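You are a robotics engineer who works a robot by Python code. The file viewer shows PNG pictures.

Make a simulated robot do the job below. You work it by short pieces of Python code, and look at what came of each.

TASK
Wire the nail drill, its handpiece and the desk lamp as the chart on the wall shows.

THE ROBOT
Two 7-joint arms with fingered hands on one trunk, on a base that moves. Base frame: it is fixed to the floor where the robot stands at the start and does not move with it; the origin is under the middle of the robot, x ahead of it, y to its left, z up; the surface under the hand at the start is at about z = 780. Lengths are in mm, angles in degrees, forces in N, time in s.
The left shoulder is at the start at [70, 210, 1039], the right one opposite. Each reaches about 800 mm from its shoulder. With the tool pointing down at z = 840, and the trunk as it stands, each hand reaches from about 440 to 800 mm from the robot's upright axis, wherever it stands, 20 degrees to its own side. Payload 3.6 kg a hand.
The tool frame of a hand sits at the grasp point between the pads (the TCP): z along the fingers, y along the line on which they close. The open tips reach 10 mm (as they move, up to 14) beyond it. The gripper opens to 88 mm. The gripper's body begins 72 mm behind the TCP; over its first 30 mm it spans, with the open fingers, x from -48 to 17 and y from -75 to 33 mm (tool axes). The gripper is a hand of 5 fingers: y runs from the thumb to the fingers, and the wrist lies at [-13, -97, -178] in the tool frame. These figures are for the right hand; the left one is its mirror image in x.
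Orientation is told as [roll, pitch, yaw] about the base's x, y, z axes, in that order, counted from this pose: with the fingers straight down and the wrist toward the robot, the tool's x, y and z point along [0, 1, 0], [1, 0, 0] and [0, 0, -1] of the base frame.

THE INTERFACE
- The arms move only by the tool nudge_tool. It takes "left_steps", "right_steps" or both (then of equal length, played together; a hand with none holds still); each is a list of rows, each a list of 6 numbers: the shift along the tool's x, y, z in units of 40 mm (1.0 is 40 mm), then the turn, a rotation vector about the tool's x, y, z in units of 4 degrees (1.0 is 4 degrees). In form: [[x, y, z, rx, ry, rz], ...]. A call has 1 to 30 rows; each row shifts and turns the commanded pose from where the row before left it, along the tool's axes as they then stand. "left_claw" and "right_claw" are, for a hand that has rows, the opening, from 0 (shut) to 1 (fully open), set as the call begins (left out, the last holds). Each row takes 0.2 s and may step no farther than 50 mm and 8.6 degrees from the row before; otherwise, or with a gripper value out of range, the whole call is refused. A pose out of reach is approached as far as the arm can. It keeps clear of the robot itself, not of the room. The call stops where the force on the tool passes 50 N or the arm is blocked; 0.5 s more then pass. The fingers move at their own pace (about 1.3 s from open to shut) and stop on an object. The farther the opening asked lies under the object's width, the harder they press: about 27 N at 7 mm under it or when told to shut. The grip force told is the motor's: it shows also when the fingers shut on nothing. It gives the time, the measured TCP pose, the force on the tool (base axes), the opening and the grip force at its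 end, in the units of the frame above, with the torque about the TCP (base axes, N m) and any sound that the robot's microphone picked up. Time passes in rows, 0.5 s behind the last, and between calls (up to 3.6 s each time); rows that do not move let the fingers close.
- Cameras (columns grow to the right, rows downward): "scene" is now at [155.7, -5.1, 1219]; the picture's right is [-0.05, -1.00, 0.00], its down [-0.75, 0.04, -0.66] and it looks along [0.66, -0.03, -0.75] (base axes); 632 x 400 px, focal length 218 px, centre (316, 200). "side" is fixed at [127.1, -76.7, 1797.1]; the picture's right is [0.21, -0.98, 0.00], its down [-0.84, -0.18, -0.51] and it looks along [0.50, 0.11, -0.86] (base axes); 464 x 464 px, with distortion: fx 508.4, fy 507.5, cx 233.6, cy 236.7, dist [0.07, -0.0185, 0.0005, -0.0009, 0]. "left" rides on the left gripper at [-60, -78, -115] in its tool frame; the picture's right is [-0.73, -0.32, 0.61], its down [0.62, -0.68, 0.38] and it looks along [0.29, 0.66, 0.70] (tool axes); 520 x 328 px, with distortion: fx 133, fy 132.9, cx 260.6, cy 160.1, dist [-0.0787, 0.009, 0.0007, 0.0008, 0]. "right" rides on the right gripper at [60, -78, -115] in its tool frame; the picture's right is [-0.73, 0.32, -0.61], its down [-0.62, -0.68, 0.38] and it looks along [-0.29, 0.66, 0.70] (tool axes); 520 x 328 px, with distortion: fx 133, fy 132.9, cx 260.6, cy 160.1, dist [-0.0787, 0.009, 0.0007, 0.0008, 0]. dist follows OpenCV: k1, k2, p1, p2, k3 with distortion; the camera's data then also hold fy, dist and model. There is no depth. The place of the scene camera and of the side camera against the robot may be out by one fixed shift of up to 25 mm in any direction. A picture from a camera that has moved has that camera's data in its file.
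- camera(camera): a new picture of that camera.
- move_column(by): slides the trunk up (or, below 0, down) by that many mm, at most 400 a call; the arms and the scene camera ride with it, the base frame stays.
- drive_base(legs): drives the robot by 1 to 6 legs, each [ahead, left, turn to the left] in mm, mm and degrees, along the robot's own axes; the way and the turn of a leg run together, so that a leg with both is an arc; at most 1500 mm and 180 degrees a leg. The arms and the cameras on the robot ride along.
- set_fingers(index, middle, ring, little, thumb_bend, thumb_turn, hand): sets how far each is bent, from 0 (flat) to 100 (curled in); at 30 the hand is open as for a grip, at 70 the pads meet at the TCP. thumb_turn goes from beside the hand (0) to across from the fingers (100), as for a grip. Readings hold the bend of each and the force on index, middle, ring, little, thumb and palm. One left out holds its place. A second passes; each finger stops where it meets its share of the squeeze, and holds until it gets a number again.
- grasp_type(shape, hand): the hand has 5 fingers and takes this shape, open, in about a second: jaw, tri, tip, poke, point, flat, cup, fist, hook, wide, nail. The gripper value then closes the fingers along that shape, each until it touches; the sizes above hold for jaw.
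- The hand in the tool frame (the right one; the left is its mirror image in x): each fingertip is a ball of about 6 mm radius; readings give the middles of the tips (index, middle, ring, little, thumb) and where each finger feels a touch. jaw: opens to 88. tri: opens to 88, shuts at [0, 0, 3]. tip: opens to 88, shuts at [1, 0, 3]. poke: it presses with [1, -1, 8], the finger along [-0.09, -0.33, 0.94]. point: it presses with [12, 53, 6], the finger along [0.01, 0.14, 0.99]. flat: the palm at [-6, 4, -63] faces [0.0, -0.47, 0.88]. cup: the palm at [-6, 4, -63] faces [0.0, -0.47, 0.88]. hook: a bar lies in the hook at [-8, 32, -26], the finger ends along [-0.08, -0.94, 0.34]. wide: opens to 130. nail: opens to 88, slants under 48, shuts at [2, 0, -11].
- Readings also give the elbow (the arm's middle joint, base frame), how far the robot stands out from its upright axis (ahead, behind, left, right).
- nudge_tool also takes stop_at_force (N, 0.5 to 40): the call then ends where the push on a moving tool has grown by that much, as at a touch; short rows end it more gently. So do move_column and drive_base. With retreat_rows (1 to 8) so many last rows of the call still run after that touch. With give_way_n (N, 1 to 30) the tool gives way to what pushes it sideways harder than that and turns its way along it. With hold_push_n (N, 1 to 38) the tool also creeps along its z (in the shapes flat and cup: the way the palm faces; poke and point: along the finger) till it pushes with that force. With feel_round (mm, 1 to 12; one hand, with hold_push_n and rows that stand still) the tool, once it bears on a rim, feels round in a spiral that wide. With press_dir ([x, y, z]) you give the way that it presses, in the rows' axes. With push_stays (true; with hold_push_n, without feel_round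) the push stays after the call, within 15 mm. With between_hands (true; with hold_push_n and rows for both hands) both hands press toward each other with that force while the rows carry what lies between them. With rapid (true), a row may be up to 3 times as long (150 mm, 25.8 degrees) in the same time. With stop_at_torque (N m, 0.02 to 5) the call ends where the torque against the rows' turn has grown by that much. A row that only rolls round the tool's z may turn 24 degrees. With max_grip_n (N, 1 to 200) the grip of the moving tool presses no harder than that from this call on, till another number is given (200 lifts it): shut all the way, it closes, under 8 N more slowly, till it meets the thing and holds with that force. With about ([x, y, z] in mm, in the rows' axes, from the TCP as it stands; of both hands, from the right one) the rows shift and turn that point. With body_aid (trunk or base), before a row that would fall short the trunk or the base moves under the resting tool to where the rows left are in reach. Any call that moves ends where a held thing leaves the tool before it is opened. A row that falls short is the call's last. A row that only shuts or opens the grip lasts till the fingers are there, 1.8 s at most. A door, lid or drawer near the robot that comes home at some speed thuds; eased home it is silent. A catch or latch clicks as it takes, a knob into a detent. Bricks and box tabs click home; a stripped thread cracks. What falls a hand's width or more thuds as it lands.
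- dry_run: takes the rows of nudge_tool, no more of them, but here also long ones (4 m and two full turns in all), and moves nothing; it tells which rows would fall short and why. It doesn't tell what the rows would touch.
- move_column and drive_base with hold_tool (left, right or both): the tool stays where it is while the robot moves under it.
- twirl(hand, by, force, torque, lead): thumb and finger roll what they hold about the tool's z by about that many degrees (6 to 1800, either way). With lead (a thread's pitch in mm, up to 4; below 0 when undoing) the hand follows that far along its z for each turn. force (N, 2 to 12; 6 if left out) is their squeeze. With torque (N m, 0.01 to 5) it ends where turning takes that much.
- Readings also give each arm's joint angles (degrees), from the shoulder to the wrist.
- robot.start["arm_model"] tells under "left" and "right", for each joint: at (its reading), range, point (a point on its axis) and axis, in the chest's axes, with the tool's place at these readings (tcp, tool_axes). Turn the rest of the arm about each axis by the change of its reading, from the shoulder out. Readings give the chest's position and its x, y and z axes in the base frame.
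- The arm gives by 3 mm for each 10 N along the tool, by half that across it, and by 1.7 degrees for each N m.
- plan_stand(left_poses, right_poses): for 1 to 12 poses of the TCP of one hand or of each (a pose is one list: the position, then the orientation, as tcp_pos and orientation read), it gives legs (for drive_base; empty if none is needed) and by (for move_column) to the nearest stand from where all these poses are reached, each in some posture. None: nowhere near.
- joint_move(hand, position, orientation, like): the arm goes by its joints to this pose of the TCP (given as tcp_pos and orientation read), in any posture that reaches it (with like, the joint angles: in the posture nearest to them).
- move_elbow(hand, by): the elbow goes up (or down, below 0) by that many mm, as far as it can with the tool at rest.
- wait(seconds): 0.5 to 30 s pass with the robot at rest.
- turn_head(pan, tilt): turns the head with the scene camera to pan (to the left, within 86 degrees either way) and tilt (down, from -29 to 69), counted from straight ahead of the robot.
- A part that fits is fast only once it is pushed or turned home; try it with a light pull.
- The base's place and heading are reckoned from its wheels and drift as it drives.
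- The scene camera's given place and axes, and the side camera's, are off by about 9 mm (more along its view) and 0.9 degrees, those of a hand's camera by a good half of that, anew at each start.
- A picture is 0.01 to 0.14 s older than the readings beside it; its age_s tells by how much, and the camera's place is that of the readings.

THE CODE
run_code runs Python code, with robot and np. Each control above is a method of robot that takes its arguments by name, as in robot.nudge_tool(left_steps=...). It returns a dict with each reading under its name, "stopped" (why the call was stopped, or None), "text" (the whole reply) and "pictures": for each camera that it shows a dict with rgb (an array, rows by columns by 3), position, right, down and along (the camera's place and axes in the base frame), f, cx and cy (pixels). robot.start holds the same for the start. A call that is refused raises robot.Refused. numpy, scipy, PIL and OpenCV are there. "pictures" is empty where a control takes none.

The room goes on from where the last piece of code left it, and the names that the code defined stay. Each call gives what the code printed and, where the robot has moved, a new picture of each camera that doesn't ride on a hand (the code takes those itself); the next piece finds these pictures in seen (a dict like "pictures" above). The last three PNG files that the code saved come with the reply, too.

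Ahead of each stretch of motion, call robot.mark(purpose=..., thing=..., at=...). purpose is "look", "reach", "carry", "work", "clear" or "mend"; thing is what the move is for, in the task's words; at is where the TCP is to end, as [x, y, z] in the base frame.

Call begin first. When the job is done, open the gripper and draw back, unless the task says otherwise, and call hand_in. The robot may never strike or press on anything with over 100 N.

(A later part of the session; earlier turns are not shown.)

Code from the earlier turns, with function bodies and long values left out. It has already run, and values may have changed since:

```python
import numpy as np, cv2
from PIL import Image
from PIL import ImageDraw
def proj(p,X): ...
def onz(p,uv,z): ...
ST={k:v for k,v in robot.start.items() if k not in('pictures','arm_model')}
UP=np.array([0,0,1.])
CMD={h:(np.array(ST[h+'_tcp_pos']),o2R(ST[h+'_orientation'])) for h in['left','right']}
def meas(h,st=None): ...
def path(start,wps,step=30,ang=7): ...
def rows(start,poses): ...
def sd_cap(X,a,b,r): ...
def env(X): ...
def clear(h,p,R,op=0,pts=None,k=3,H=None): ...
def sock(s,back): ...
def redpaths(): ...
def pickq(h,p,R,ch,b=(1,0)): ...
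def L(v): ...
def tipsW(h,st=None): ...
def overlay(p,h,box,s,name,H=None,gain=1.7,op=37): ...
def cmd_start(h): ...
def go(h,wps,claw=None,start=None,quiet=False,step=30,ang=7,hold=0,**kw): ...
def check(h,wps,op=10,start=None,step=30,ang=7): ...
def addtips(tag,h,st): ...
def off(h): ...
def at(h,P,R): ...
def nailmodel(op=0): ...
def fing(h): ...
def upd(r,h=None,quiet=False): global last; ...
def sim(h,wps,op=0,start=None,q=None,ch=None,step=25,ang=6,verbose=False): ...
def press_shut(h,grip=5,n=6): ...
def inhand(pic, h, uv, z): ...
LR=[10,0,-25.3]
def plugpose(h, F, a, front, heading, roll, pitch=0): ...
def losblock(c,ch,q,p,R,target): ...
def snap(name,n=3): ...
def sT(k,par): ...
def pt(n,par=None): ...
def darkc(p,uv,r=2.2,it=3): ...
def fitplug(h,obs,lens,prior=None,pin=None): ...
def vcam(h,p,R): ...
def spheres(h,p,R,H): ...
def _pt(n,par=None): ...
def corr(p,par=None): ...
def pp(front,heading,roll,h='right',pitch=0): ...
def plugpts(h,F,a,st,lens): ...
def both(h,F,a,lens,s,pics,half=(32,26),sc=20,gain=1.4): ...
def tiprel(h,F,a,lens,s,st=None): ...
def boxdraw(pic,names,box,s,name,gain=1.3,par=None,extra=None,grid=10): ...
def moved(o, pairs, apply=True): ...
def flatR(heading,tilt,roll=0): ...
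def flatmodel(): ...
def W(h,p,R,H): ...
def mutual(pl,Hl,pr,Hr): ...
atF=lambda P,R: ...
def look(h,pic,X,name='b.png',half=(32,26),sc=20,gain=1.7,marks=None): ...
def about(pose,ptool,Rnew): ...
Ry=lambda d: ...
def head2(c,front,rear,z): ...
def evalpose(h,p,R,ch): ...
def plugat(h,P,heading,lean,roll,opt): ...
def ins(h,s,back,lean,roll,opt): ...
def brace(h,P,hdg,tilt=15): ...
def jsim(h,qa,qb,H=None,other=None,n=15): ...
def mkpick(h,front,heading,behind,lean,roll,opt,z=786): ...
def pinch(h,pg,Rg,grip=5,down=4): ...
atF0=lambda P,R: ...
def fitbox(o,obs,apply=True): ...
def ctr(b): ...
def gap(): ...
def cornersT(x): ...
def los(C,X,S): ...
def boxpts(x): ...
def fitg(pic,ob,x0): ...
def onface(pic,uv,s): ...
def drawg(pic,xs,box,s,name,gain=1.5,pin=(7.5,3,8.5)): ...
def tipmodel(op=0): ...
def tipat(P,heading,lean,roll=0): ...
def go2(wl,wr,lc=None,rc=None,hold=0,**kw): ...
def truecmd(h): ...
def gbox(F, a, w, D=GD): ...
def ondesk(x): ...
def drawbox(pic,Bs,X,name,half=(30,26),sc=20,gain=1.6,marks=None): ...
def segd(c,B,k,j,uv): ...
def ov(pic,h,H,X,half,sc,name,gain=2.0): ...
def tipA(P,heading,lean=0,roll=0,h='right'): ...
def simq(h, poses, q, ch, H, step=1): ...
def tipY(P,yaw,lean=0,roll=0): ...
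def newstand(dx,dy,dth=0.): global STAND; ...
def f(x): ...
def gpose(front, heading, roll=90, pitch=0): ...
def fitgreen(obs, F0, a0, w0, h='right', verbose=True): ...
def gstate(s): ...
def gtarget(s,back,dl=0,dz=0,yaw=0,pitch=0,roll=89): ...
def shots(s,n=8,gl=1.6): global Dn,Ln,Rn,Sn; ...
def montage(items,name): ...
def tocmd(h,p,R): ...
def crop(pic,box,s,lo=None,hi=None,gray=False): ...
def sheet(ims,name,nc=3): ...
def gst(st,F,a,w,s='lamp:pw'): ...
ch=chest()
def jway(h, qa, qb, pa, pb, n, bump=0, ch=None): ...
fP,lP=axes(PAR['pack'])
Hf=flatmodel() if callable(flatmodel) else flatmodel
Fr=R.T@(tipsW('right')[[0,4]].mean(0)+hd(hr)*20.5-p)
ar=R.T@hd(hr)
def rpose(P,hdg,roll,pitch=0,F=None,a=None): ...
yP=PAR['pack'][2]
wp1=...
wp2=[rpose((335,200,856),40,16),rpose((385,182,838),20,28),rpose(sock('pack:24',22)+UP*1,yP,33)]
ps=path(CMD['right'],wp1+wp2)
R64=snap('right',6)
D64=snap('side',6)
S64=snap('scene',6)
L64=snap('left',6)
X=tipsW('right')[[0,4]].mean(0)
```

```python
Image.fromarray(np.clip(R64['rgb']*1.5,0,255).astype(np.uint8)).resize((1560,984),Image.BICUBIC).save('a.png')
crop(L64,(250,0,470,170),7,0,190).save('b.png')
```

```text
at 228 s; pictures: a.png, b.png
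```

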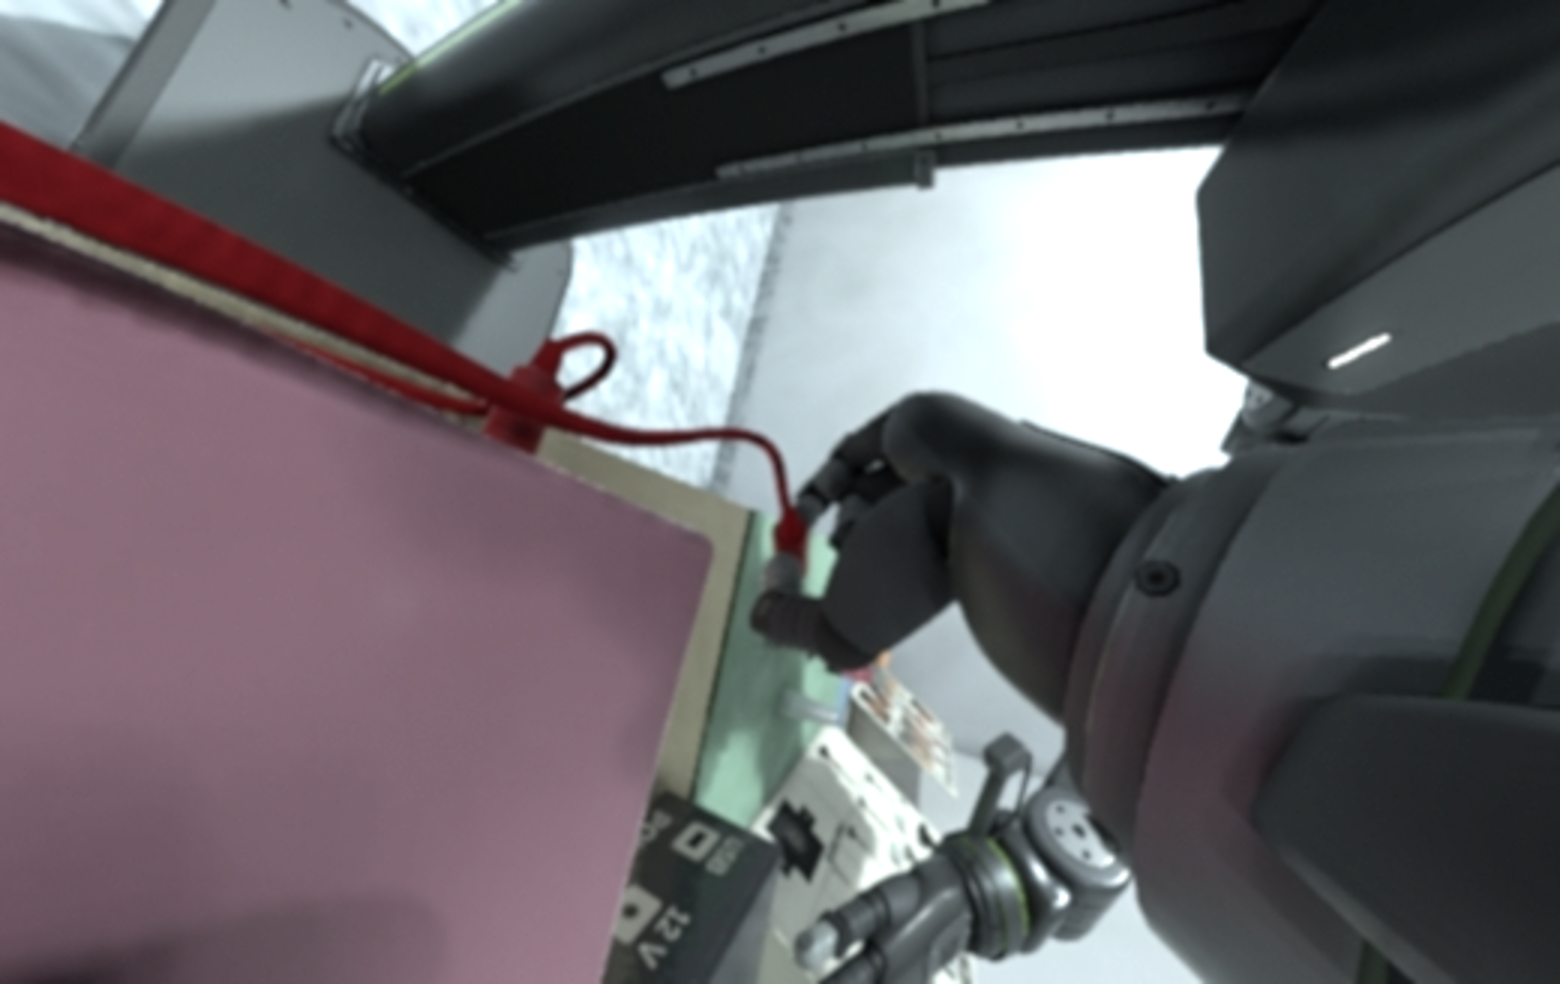

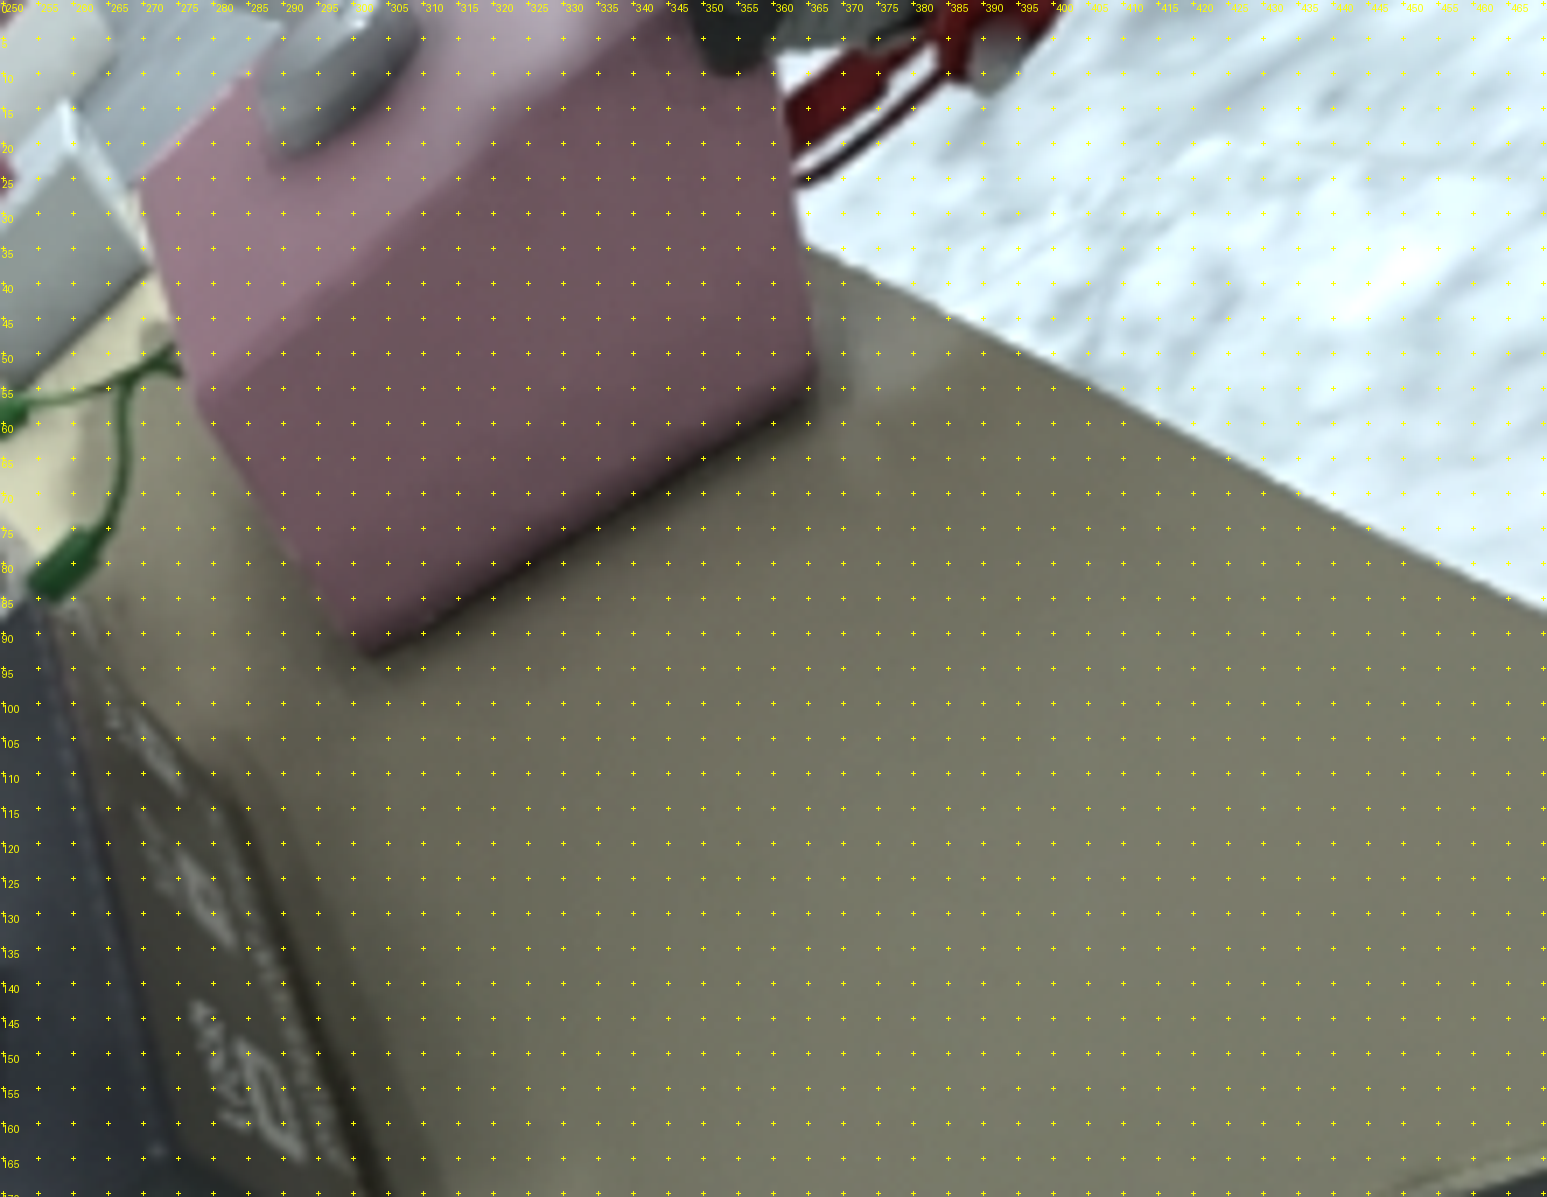

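```python
def rayof(c,uv):
    a=onz(c,uv,c['position'][2]-100); d=a-c['position']; return c['position'],d/np.linalg.norm(d)
def curve3(picA,uvs,picB,poly):
    cA,cB=corr(picA),corr(picB); poly=np.array(poly,float); out=[]
    dense=np.vstack([np.linspace(a,b,30) for a,b in zip(poly[:-1],poly[1:])])
    for uv in uvs:
        Xs=np.array([onz(cA,uv,z) for z in np.arange(780,925,1.)]); d=np.linalg.norm(proj(cB,Xs)[:,None]-dense[None],axis=2).min(1); out.append(np.r_[Xs[d.argmin()],d.min()])
    return np.array(out).round(0)
polyR=np.array([(0,165),(200,262),(400,350),(500,392),(560,415),(640,437),(740,434),(770,450),(785,510)])/3-0.33
sheet([crop(S64,(360,300,450,345),14,0,200)],'a.png')
print(curve3(S64,[(378,318.5),(390,316),(405,313),(420,310.5),(427,309.5)],R64,polyR))
print(curve3(D64,[(115,441),(130,434),(145,430.5),(160,430)],R64,polyR))
print(corr(R64)['position'].round())
```

```text
[[264.  90. 856.   0.]
 [271.  63. 862.   0.]
 [274.  39. 892.  85.]
 [275.  17. 921. 122.]
 [278.   3. 924.  80.]]
[[240. 142. 865.   0.]
 [254. 117. 881.   1.]
 [263.  93. 889.   0.]
 [271.  72. 871.   0.]]
[287.  43. 918.]
at 228 s; pictures: a.png
```

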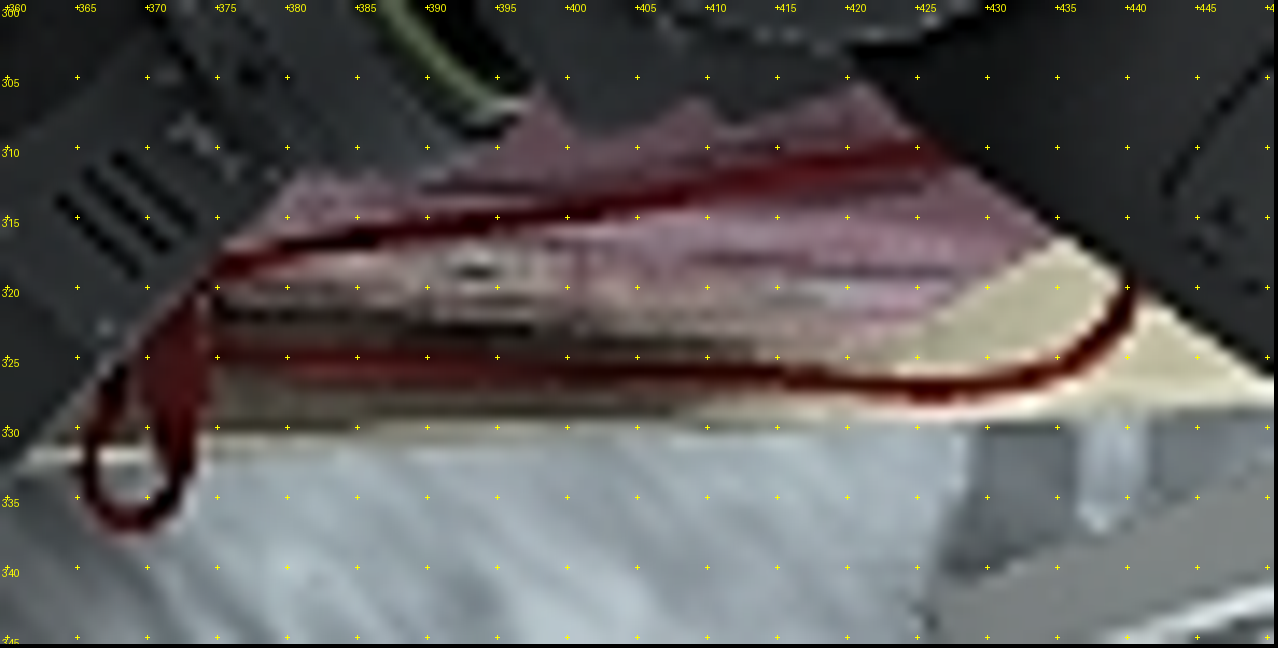

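```python
print(onz(corr(S64),(427,309.5),869).round(),onz(corr(S64),(440,320),783).round(),onz(corr(S64),(440,320),810).round(),pt('drill.tFR').round())
for P in ((205,190,880),(190,200,830),(195,225,805),(250,280,810)):
    best=[]
    for hdg in (55,70,85,100):
        for roll in (0,12,24,36):
            for pitch in (0,-15):
                p_,R_=rpose(P,hdg,roll,pitch); sc,d=evalpose('right',p_,R_,ch); c_=clear('right',p_,R_,H=nailmodel(-2),k=1)[0][0]
                if c_>12: best.append((round(sc[1,1]),hdg,roll,pitch,c_))
    print(P,sorted(best)[::-1][:5])
```

```text
[294. -21. 869.] [299. -87. 783.] [291. -74. 810.] [284. -39. 867.]
(205, 190, 880) [(22, 100, 0, 0, 29), (21, 100, 0, -15, 59), (16, 85, 0, 0, 44), (16, 85, 0, -15, 58), (15, 100, 12, 0, 47)]
(190, 200, 830) [(27, 100, 0, -15, 29), (22, 85, 0, -15, 31), (20, 100, 12, -15, 45), (18, 70, 0, 0, 41), (17, 70, 0, -15, 52)]
(195, 225, 805) [(27, 100, 12, -15, 20), (25, 70, 0, 0, 34), (24, 70, 0, -15, 32), (23, 85, 12, -15, 24), (21, 100, 24, -15, 33)]
(250, 280, 810) [(35, 85, 12, -15, 31), (35, 85, 0, -15, 14), (31, 100, 12, -15, 42), (31, 70, 12, -15, 27), (30, 100, 24, -15, 53)]
at 228 s; pictures: none, as the robot has not moved
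```

```python
wpa=[rpose((228,190,880),70,0,-4),rpose((190,190,862),72,0,-6),rpose((178,205,828),72,0,-6),rpose((190,232,806),70,2,-4)]
ps=path(CMD['right'],wpa,18,5); sim('right',wpa,op=-2)
t_=robot.dry_run(right_steps=rows(CMD['right'],ps))['text']; print(t_[:200])
if 'short' not in t_:
    robot.mark(purpose='carry',thing='red plug to the 24 V socket, its cable off the drill',at=wpa[-1][0].round(1).tolist())
    r=go('right',wpa,step=18,ang=5); fing('right')
    R65=snap('right',6); D65=snap('side',6); S65=snap('scene',6)
    Image.fromarray(np.clip(R65['rgb']*1.5,0,255).astype(np.uint8)).resize((1300,820),Image.BICUBIC).save('a.png')
    crop(S65,(300,260,480,399),7,0,200).save('b.png')
    look('right',R65,tipsW('right')[[0,4]].mean(0),'c.png',half=(30,24),sc=12,gain=1.6,marks=plugpts('right',Fr,ar,ST,LR))
```

```text
sim clearance (31, 'drill', 'thumb', [243.0, 182.0, 869.0]) margin (10, [2.0, 47.0, -39.0, 131.0, 79.0, -71.0, -113.0]) end [  -2.   37.  -49.  122.   64.  -65. -117.]
every row is in reach
right fingertips at the last pose, as now bent (base frame): [[173.0, 217.0, 805.0], [178.0, 202.0, 839.0], [183.0, 208.0, 852.0], [185.0, 213.0, 863.0], [194.0, 210.0, 807.0]]
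t 230.8 stopped: None
  right [183.9, 223.4, 798.7] [-35.7, 2.0, 160.4] F [0.6, 0.3, -0.5] T [0.0, 0.01, -0.04] open 8.2 grip 3.2 q [0.0, 39.0, -52.0, 121.0, 65.0, -62.0, -116.0]
  > right joints allow a turn about the tool's z of: [180.0, -120.0]
  tips [[2.9, 9.1, -9.9], [2.6, -13.3, -10.6]] ff [2.7, 0.0, 0.0, 0.1, 2.7, 0.1] touch [[1.9, 4.5, -10.3], None, None, None, [2.4, -8.5, -9.7]]
at 234 s; pictures: scene, side, a.png, b.png, c.png
```

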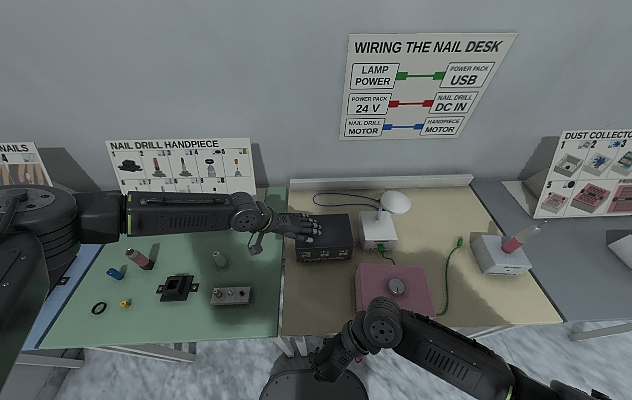

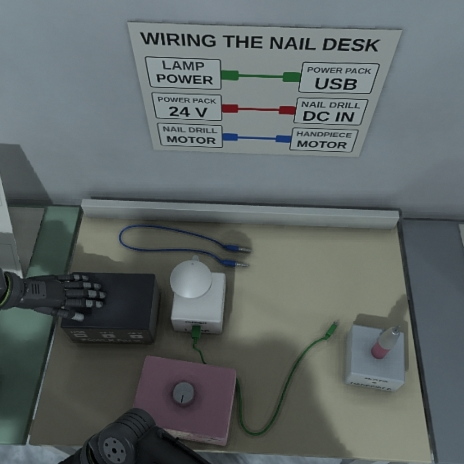

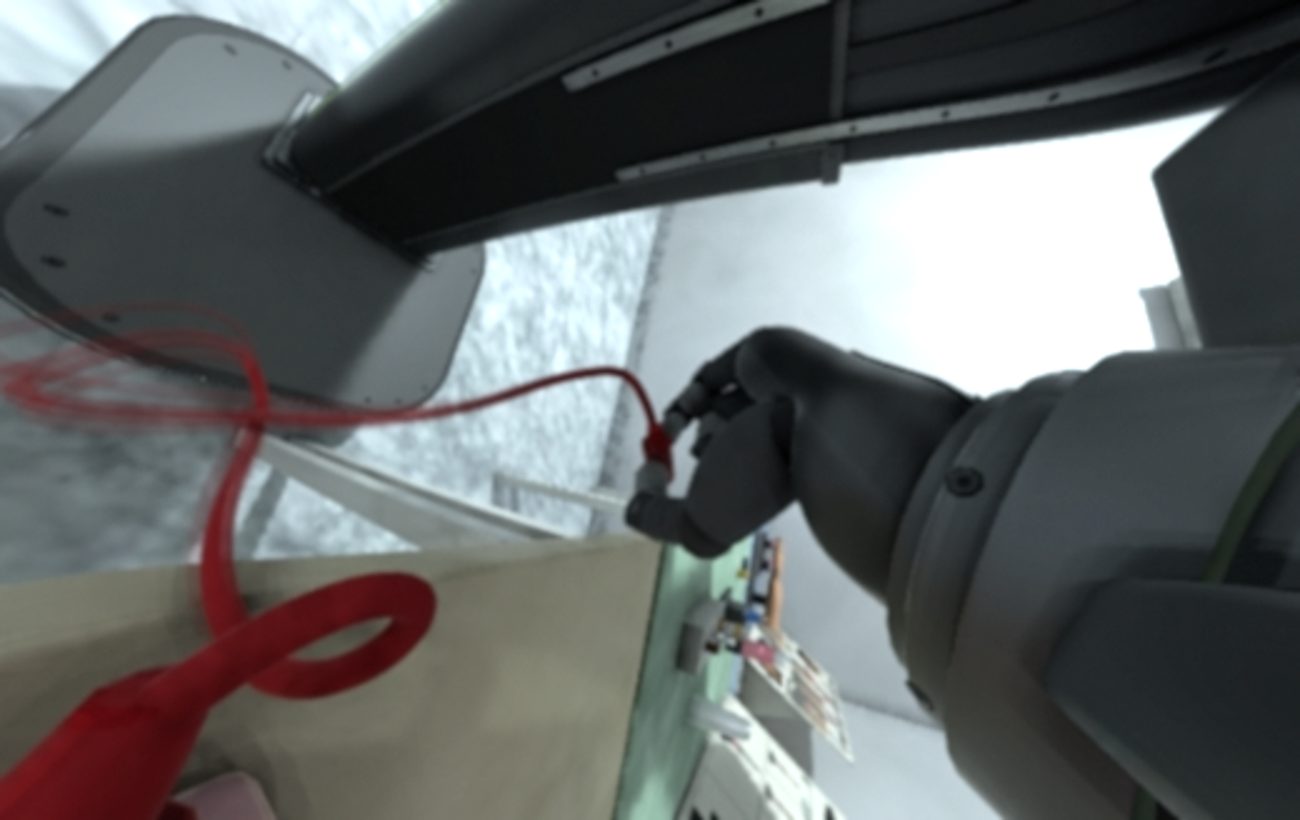

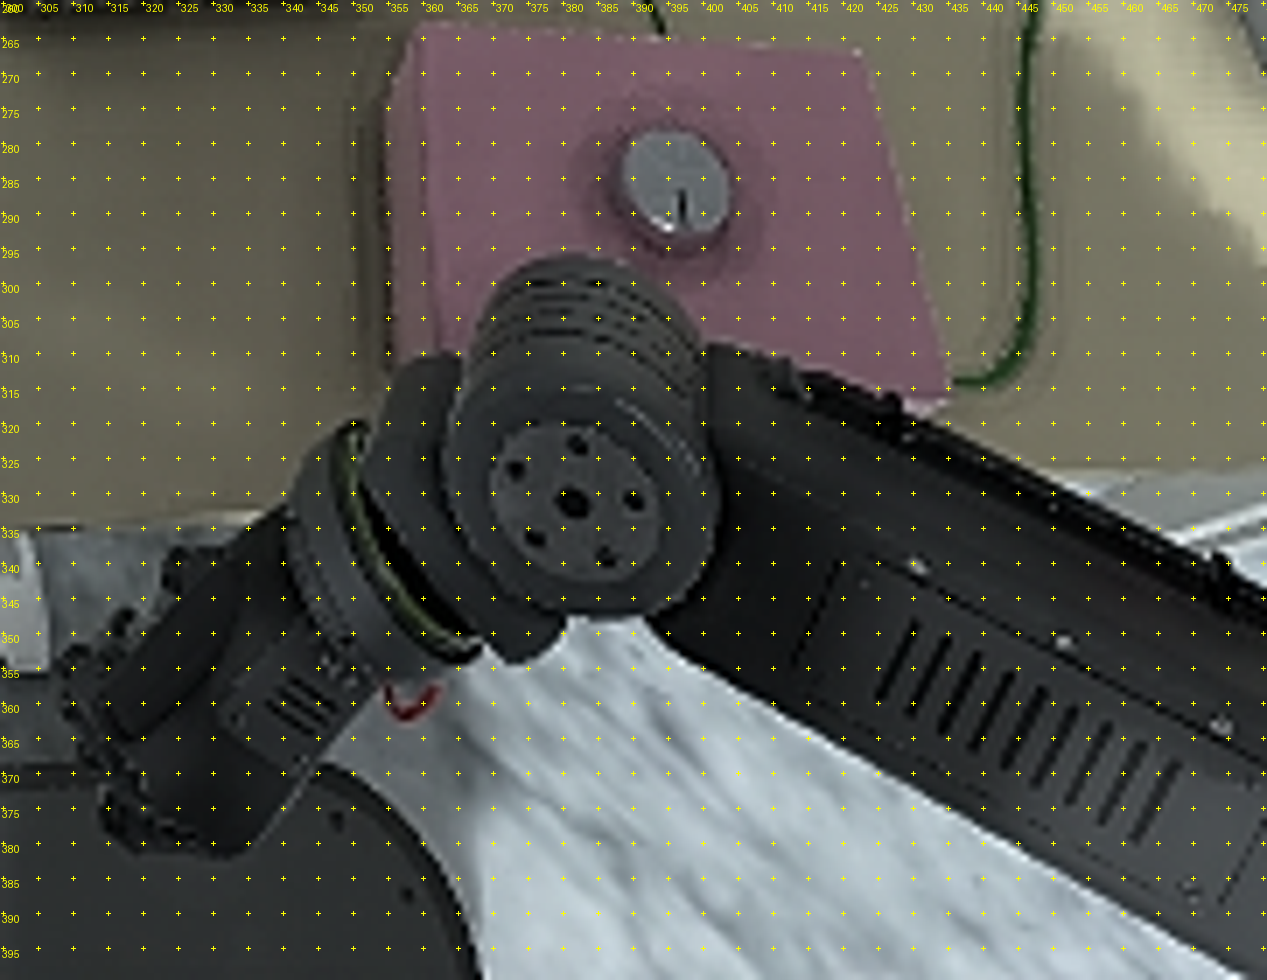

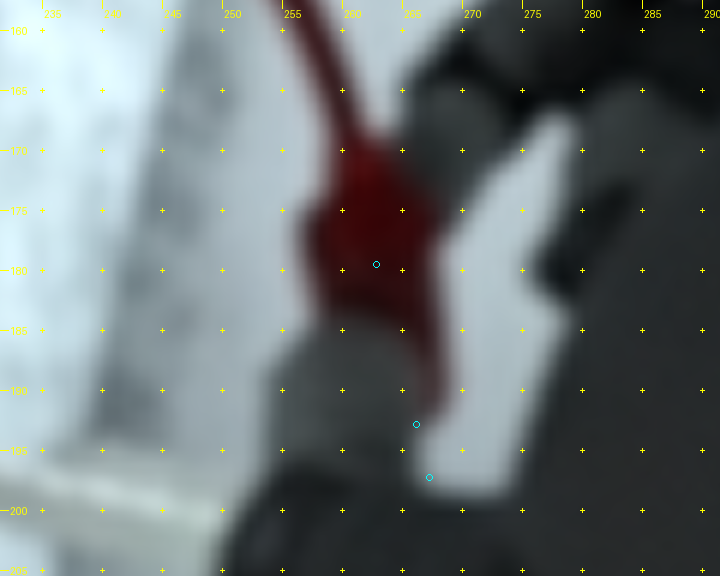

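```python
_env0=env
SEATED={'r1':('drill:dc',42,7),'gL':('lamp:pw',40,8)}
def env(X):
    E=_env0(X)
    for k,(s_,ln,r_) in SEATED.items(): E[k]=sd_cap(X,sock(s_,3),sock(s_,ln-r_),r_)
    return E
print(clear('right',*meas('right'),H=nailmodel(-2)))
wp2=[rpose((205,245,835),64,12,-2),rpose((290,238,850),46,22),rpose((368,192,840),24,30),rpose((398,172,829),14,33),rpose(sock('pack:24',21)+UP*1,yP,34)]
sim('right',wp2,op=-2); ps=path(CMD['right'],wp2,22,5); print(len(ps),min(clear('right',p_,R_,H=nailmodel(-2))[0] for p_,R_ in ps[:8]),min(clear('right',p_,R_,H=nailmodel(-2))[0] for p_,R_ in ps),min(mutual(meas('left'),Hf,pp_,nailmodel(-2)) for pp_ in ps))
t_=robot.dry_run(right_steps=rows(CMD['right'],ps))['text']; print(t_[:200])
```

```text
[(29, 'r1', 'cam'), (38, 'drill', 'cam'), (71, 'knob', 'wrist')]
sim clearance (7, 'drill', 'thumb', [387.0, 167.0, 822.0]) margin (7, [1.0, 24.0, -39.0, 119.0, 7.0, -74.0, -71.0]) end [  3.  21. -38. 115.   5. -74. -70.]
17 (42, 'r1', 'cam') (7, 'drill', 'thumb') (59, 'thumb', 'little')
every row is in reach
right fingertips at the last pose, as now bent (base frame): [[395.0, 177.0, 813.0], [379.0, 184.0, 847.0], [385.0, 190.0, 860.0], [388.0, 196.0, 869.0], [399.0, 160.0, 827.0]]
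at 234 s; pictures: scene, side
```

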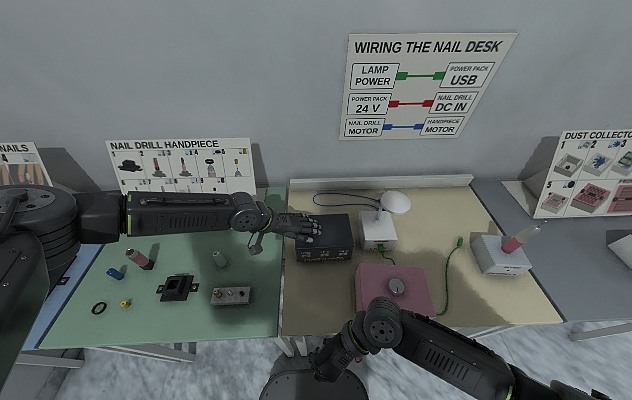

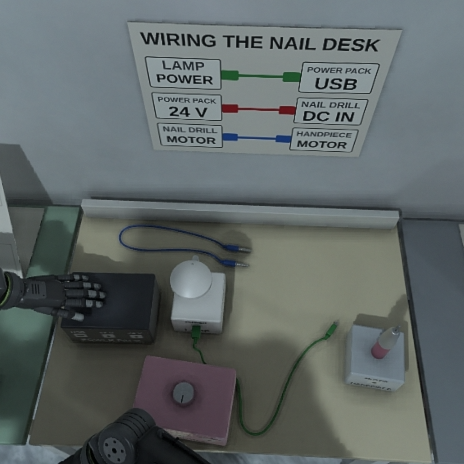

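```python
wp2=[rpose((205,245,835),64,12,-2),rpose((290,240,850),46,22),rpose((368,200,840),24,30),rpose((400,179,829),14,34),rpose(sock('pack:24',20)+UP*1+lP*1.5,yP,36)]
print(min(clear('right',p_,R_,H=nailmodel(-2))[0] for p_,R_ in path(CMD['right'],wp2,10,3)))
robot.mark(purpose='carry',thing='red plug to the power pack 24 V socket',at=wp2[-1][0].round(1).tolist())
r=go('right',wp2,step=20,ang=5); fing('right')
if not r['stopped']:
    pl,Rl=CMD['left']; robot.mark(purpose='work',thing='power pack, held down by the left hand',at=(meas('left')[0]-UP*7).round(1).tolist())
    r=go('left',[(pl-UP*4,Rl,2,5)],hold=7,hold_push_n=17,press_dir=[float(v) for v in Rl.T@-UP],push_stays=True); print(tipsW('left')[:3].round(1),ST['left_finger forces'])
R66=snap('right',10); L66=snap('left',10); D66=snap('side',10); S66=snap('scene',10)
both('right',Fr,ar,LR,'pack:24',[R66,L66,S66],half=(24,20),sc=22,gain=2.2)
```

```text
(12, 'drill', 'thumb')
t 237.6 stopped: None
  right [405.0, 170.8, 812.5] [-39.6, 36.2, 101.1] F [0.5, -1.3, -0.3] T [-0.02, 0.03, 0.0] open 8.2 grip 3.1 q [3.0, 20.0, -39.0, 115.0, 2.0, -76.0, -70.0]
  > right joints allow a turn about the tool's z of: [60.0, -10.0]
  tips [[2.9, 9.1, -9.9], [3.2, -12.3, -10.7]] ff [2.6, 0.1, 0.0, 0.0, 2.6, 0.0] touch [[3.2, 4.3, -10.9], None, None, None, [2.3, -9.2, -11.3]]
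t 240.3 stopped: None
  left [440.2, 328.5, 843.6] [3.5, -3.3, -63.8] F [-1.9, 3.9, 17.6] T [-1.46, -0.76, 0.03] open 0.2 grip 0.1 q [77.0, 33.0, -114.0, 92.0, 86.0, -20.0, -19.0]
  > left joints allow a turn about the tool's z of: [0.0, 0.0]
[[465.2 251.9 868.9]
 [486.4 251.8 868. ]
 [498.6 267.3 870.5]] [5.4, 11.1, 1.3, 0.1, 0.0, 0.0]
right [[266.9, 197.2], [265.7, 192.8], [262.3, 179.4], [266.1, 202.5], [265.0, 198.5]]
left [[275.4, 102.4], [280.1, 98.5], [292.6, 88.2], [270.4, 106.2], [274.8, 102.5]]
scene [[342.6, 256.1], [343.1, 259.3], [344.4, 267.6], [342.9, 252.7], [343.3, 255.8]]
at 240 s; pictures: scene, side, a.png, b.png, c.png
```

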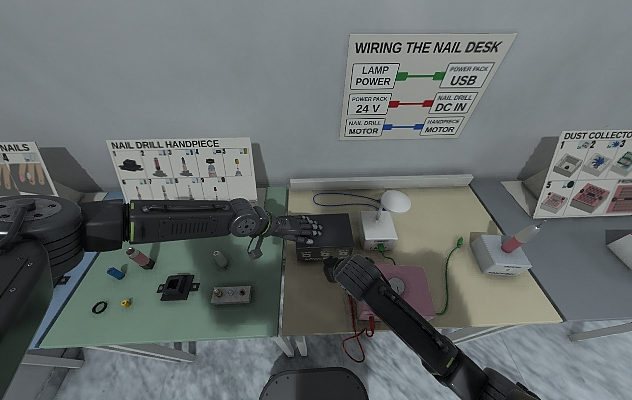

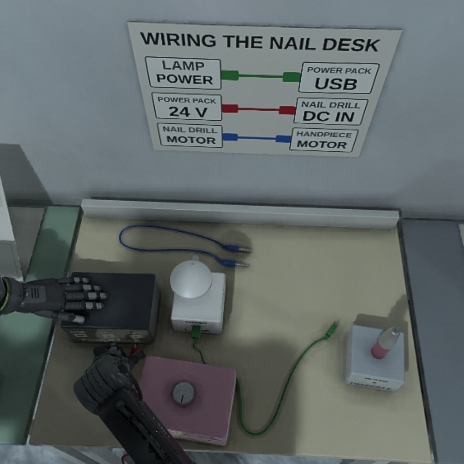

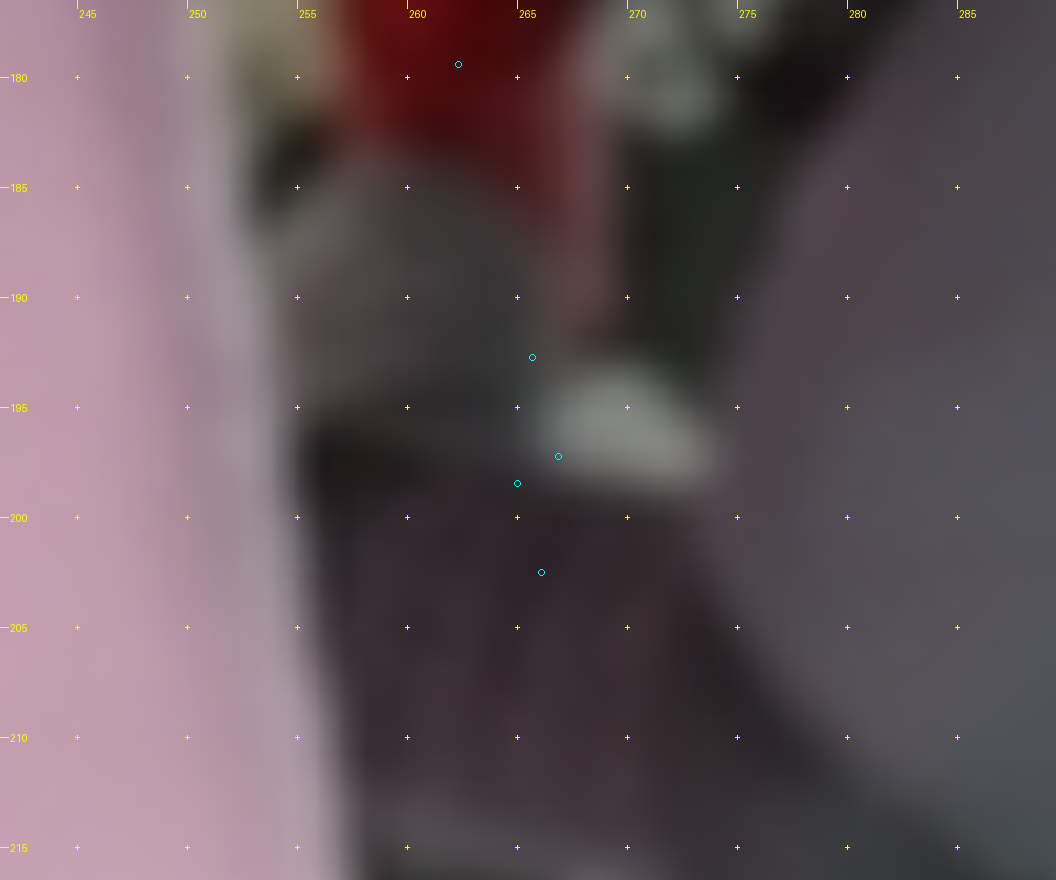

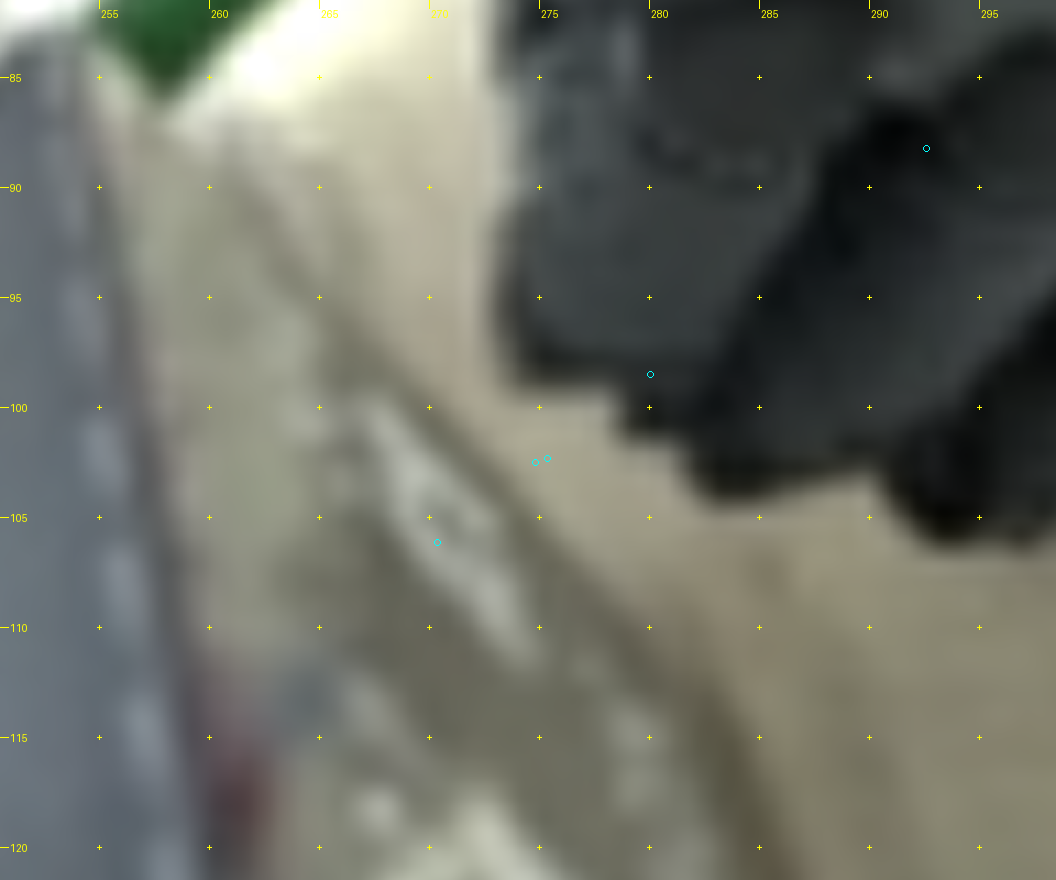

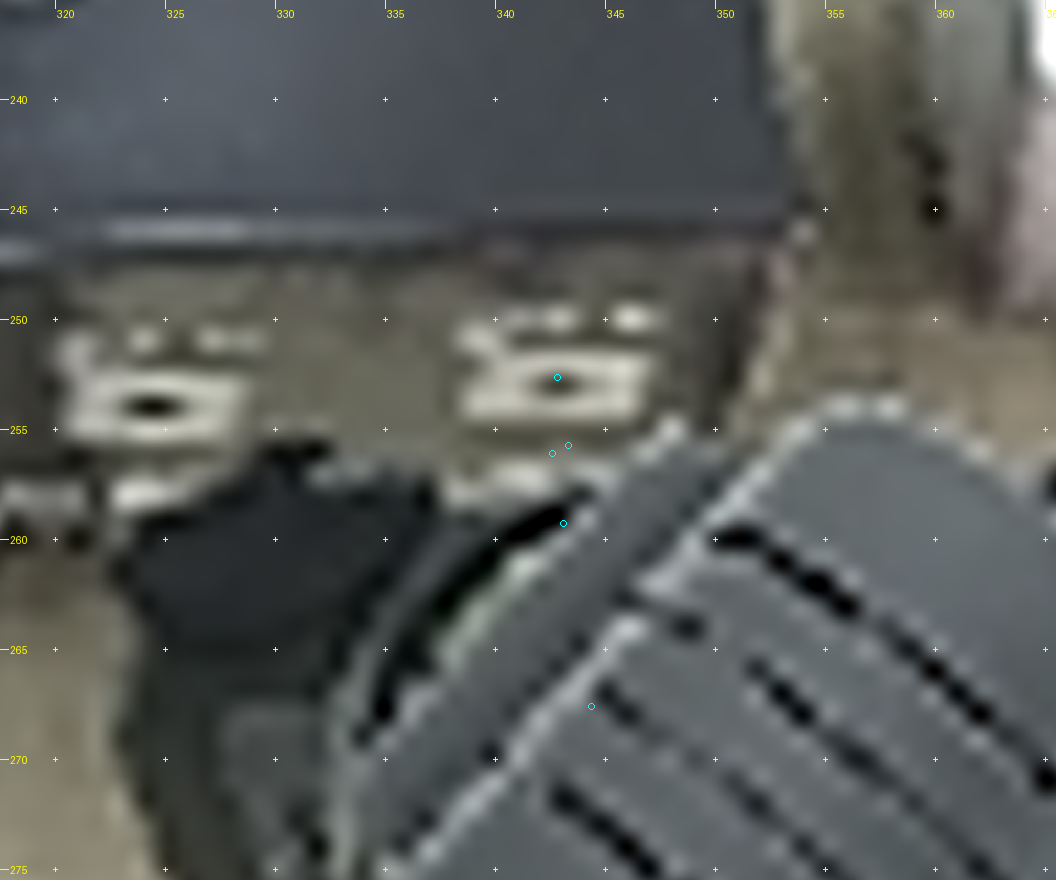

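```python
D66=snap('side',24); L66=snap('left',20); R66=snap('right',16)
def cropm(pic,box,s,lo=None,hi=None,X=None):
    im=crop(pic,box,s,lo,hi); d=ImageDraw.Draw(im)
    if X is not None:
        for u,v in proj(corr(pic),X):
            x,y=(u-box[0]+.5)*s,(v-box[1]+.5)*s; d.ellipse([x-3,y-3,x+3,y+3],outline='cyan')
    return im
Xs=plugpts('right',Fr,ar,ST,LR)+[pt('pack:24')]+list(tipsW('right')[[0,4]])
sheet([cropm(D66,(115,326,150,366),24,5,110,Xs),cropm(R66,(245,160,285,205),22,5,110,Xs)],'a.png',2)
cropm(L66,(262,65,322,115),20,5,130,Xs).save('b.png')
```

```text
at 240 s; pictures: a.png, b.png
```

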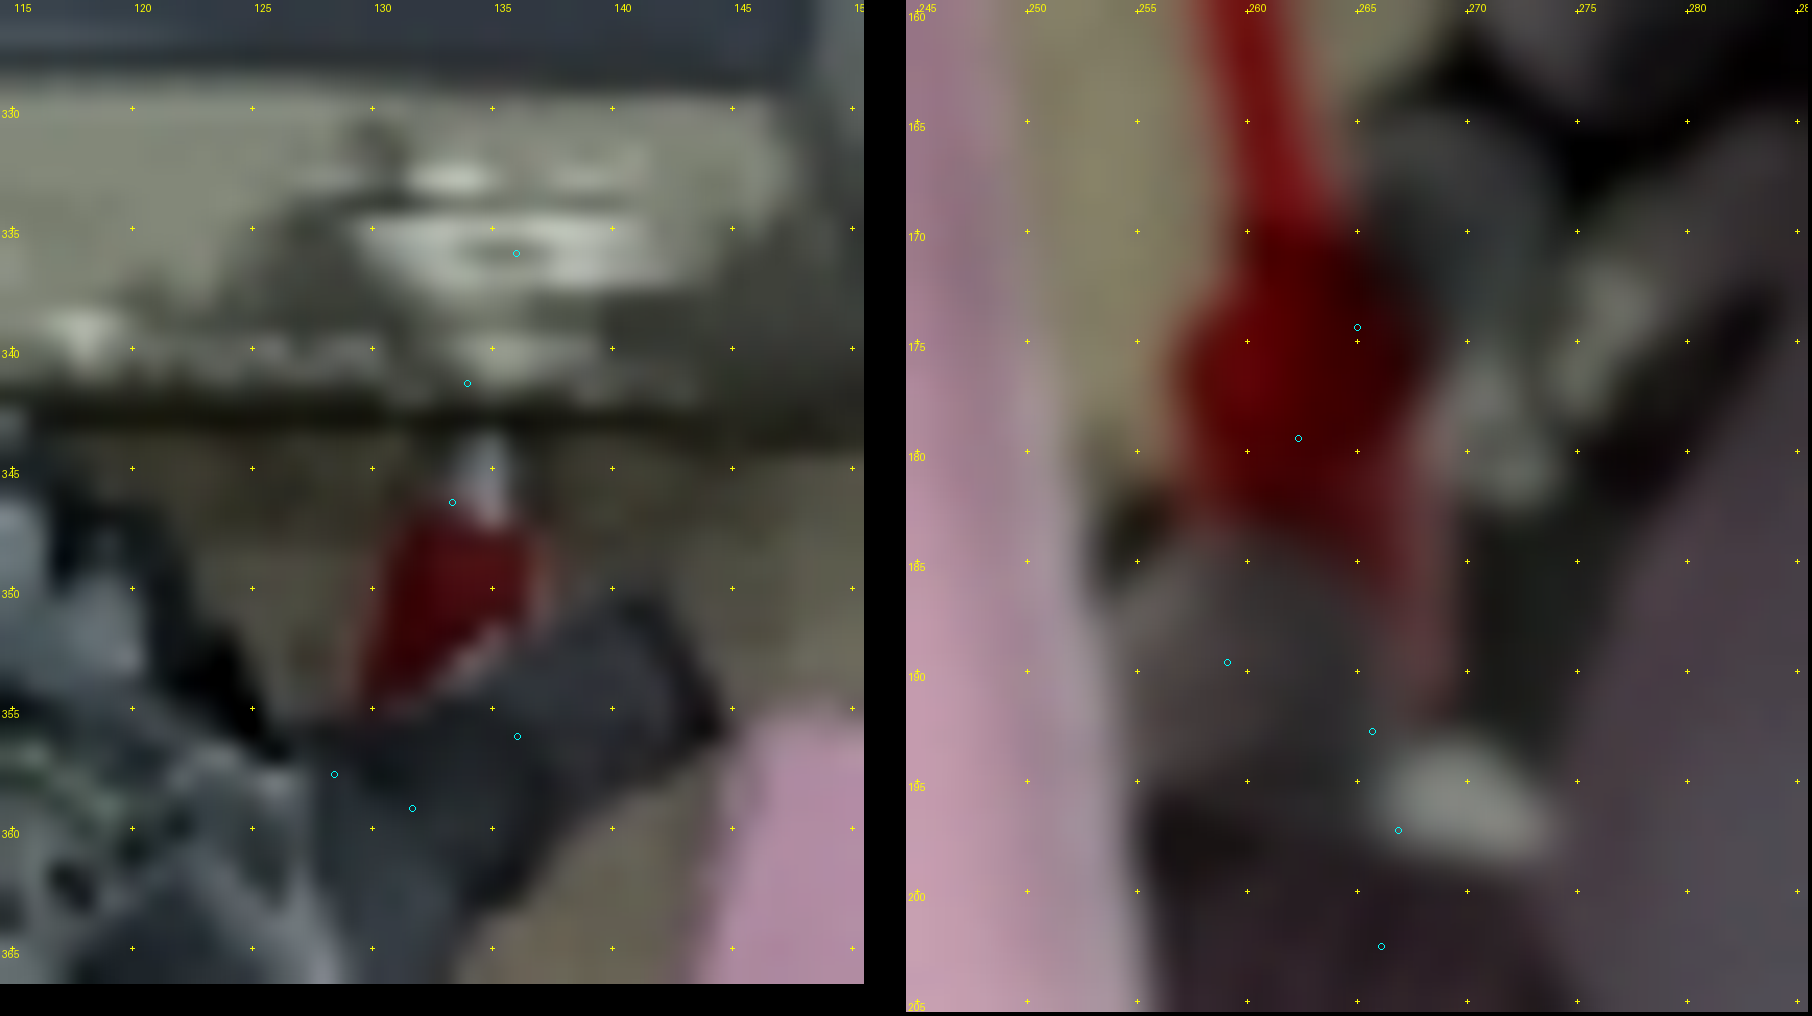

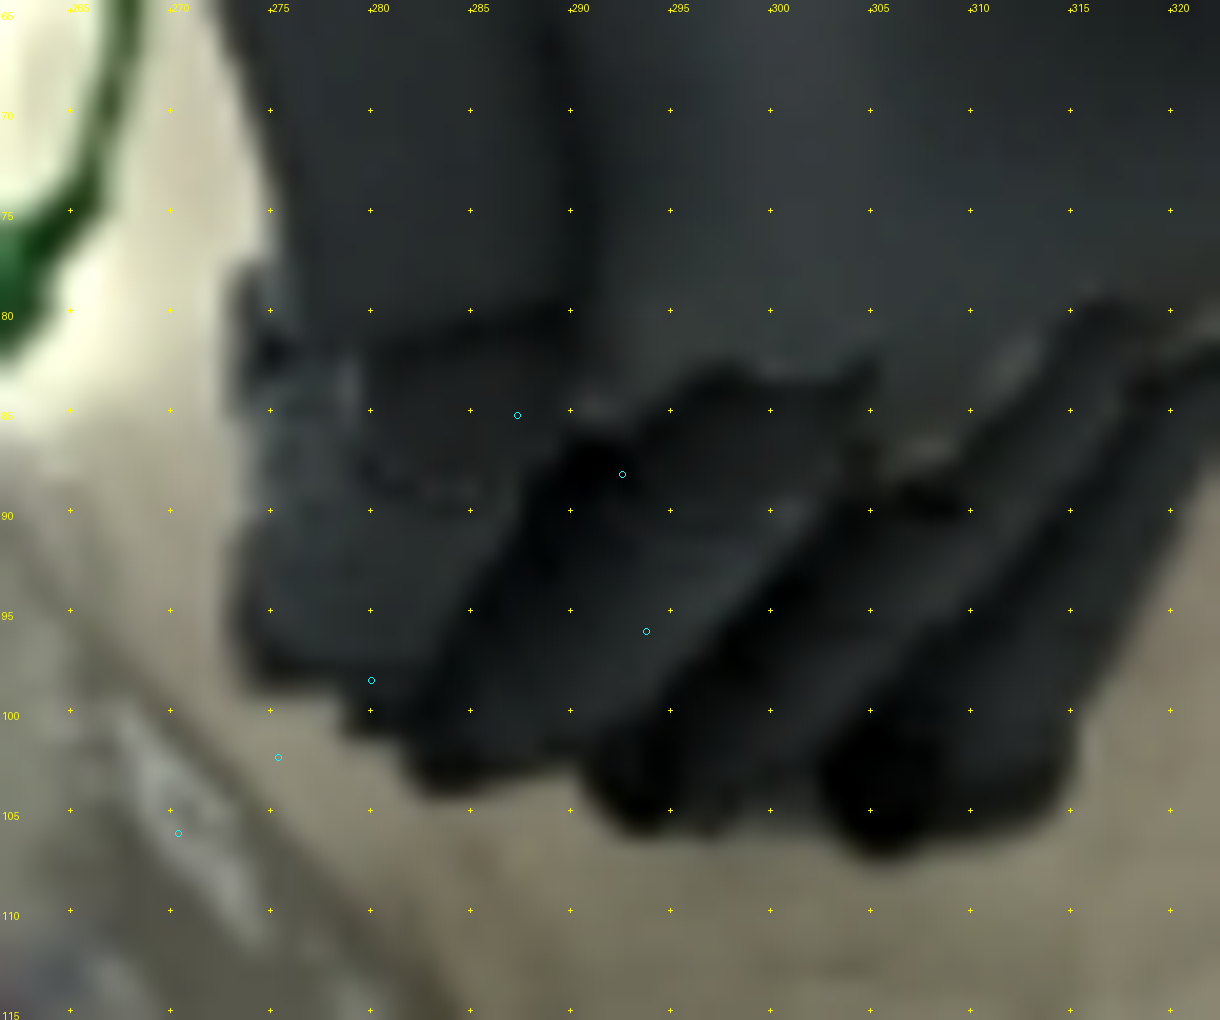

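```python
def drawhand(pic,box,s,h,H,lo=None,hi=None,parts=None,X=None,st=None):
    im=cropm(pic,box,s,lo,hi,X); d=ImageDraw.Draw(im); c=corr(pic); A,n=W(h,*meas(h,pic['st']),H)
    for a,k in zip(A,n):
        if parts and k not in parts: continue
        u=proj(c,[a[:3]])[0]; v=a[:3]-c['position']; e=np.cross(v,UP); e/=np.linalg.norm(e); r_=np.linalg.norm(proj(c,[a[:3]+e*a[3]])[0]-u)*s
        x,y=(u[0]-box[0]+.5)*s,(u[1]-box[1]+.5)*s; d.ellipse([x-r_,y-r_,x+r_,y+r_],outline={'little':'red','ring':'orange','palm':'magenta'}.get(k,'lime'))
    return im
Hn=nailmodel(-2)
sheet([drawhand(L66,(255,55,325,115),14,'right',Hn,5,130,('little','ring')),drawhand(D66,(95,325,150,375),16,'right',Hn,5,130,('little','ring'))],'a.png',2)
print(clear('right',*meas('right'),H=Hn),np.round(ST['right_fingertips'],0).tolist())
for pic in (L66,R66,D66):
    c=corr(pic); X=sock('pack:24',12); print(pic['name'],[(proj(c,[X+e])[0]-proj(c,[X])[0]).round(2).tolist() for e in (fP,lP,UP)])
```

```text
[(12, 'drill', 'thumb'), (25, 'pack', 'little'), (50, 'knob', 'cam')] [[3.0, 9.0, -10.0], [-8.0, -2.0, -45.0], [-21.0, -5.0, -51.0], [-31.0, -6.0, -56.0], [3.0, -12.0, -11.0]]
left [[-0.45, 0.37], [0.1, 0.31], [-0.35, -0.37]]
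right [[0.11, 0.43], [0.65, -0.46], [0.48, 0.54]]
side [[0.07, -0.49], [-0.51, -0.01], [-0.08, -0.17]]
at 240 s; pictures: a.png
```

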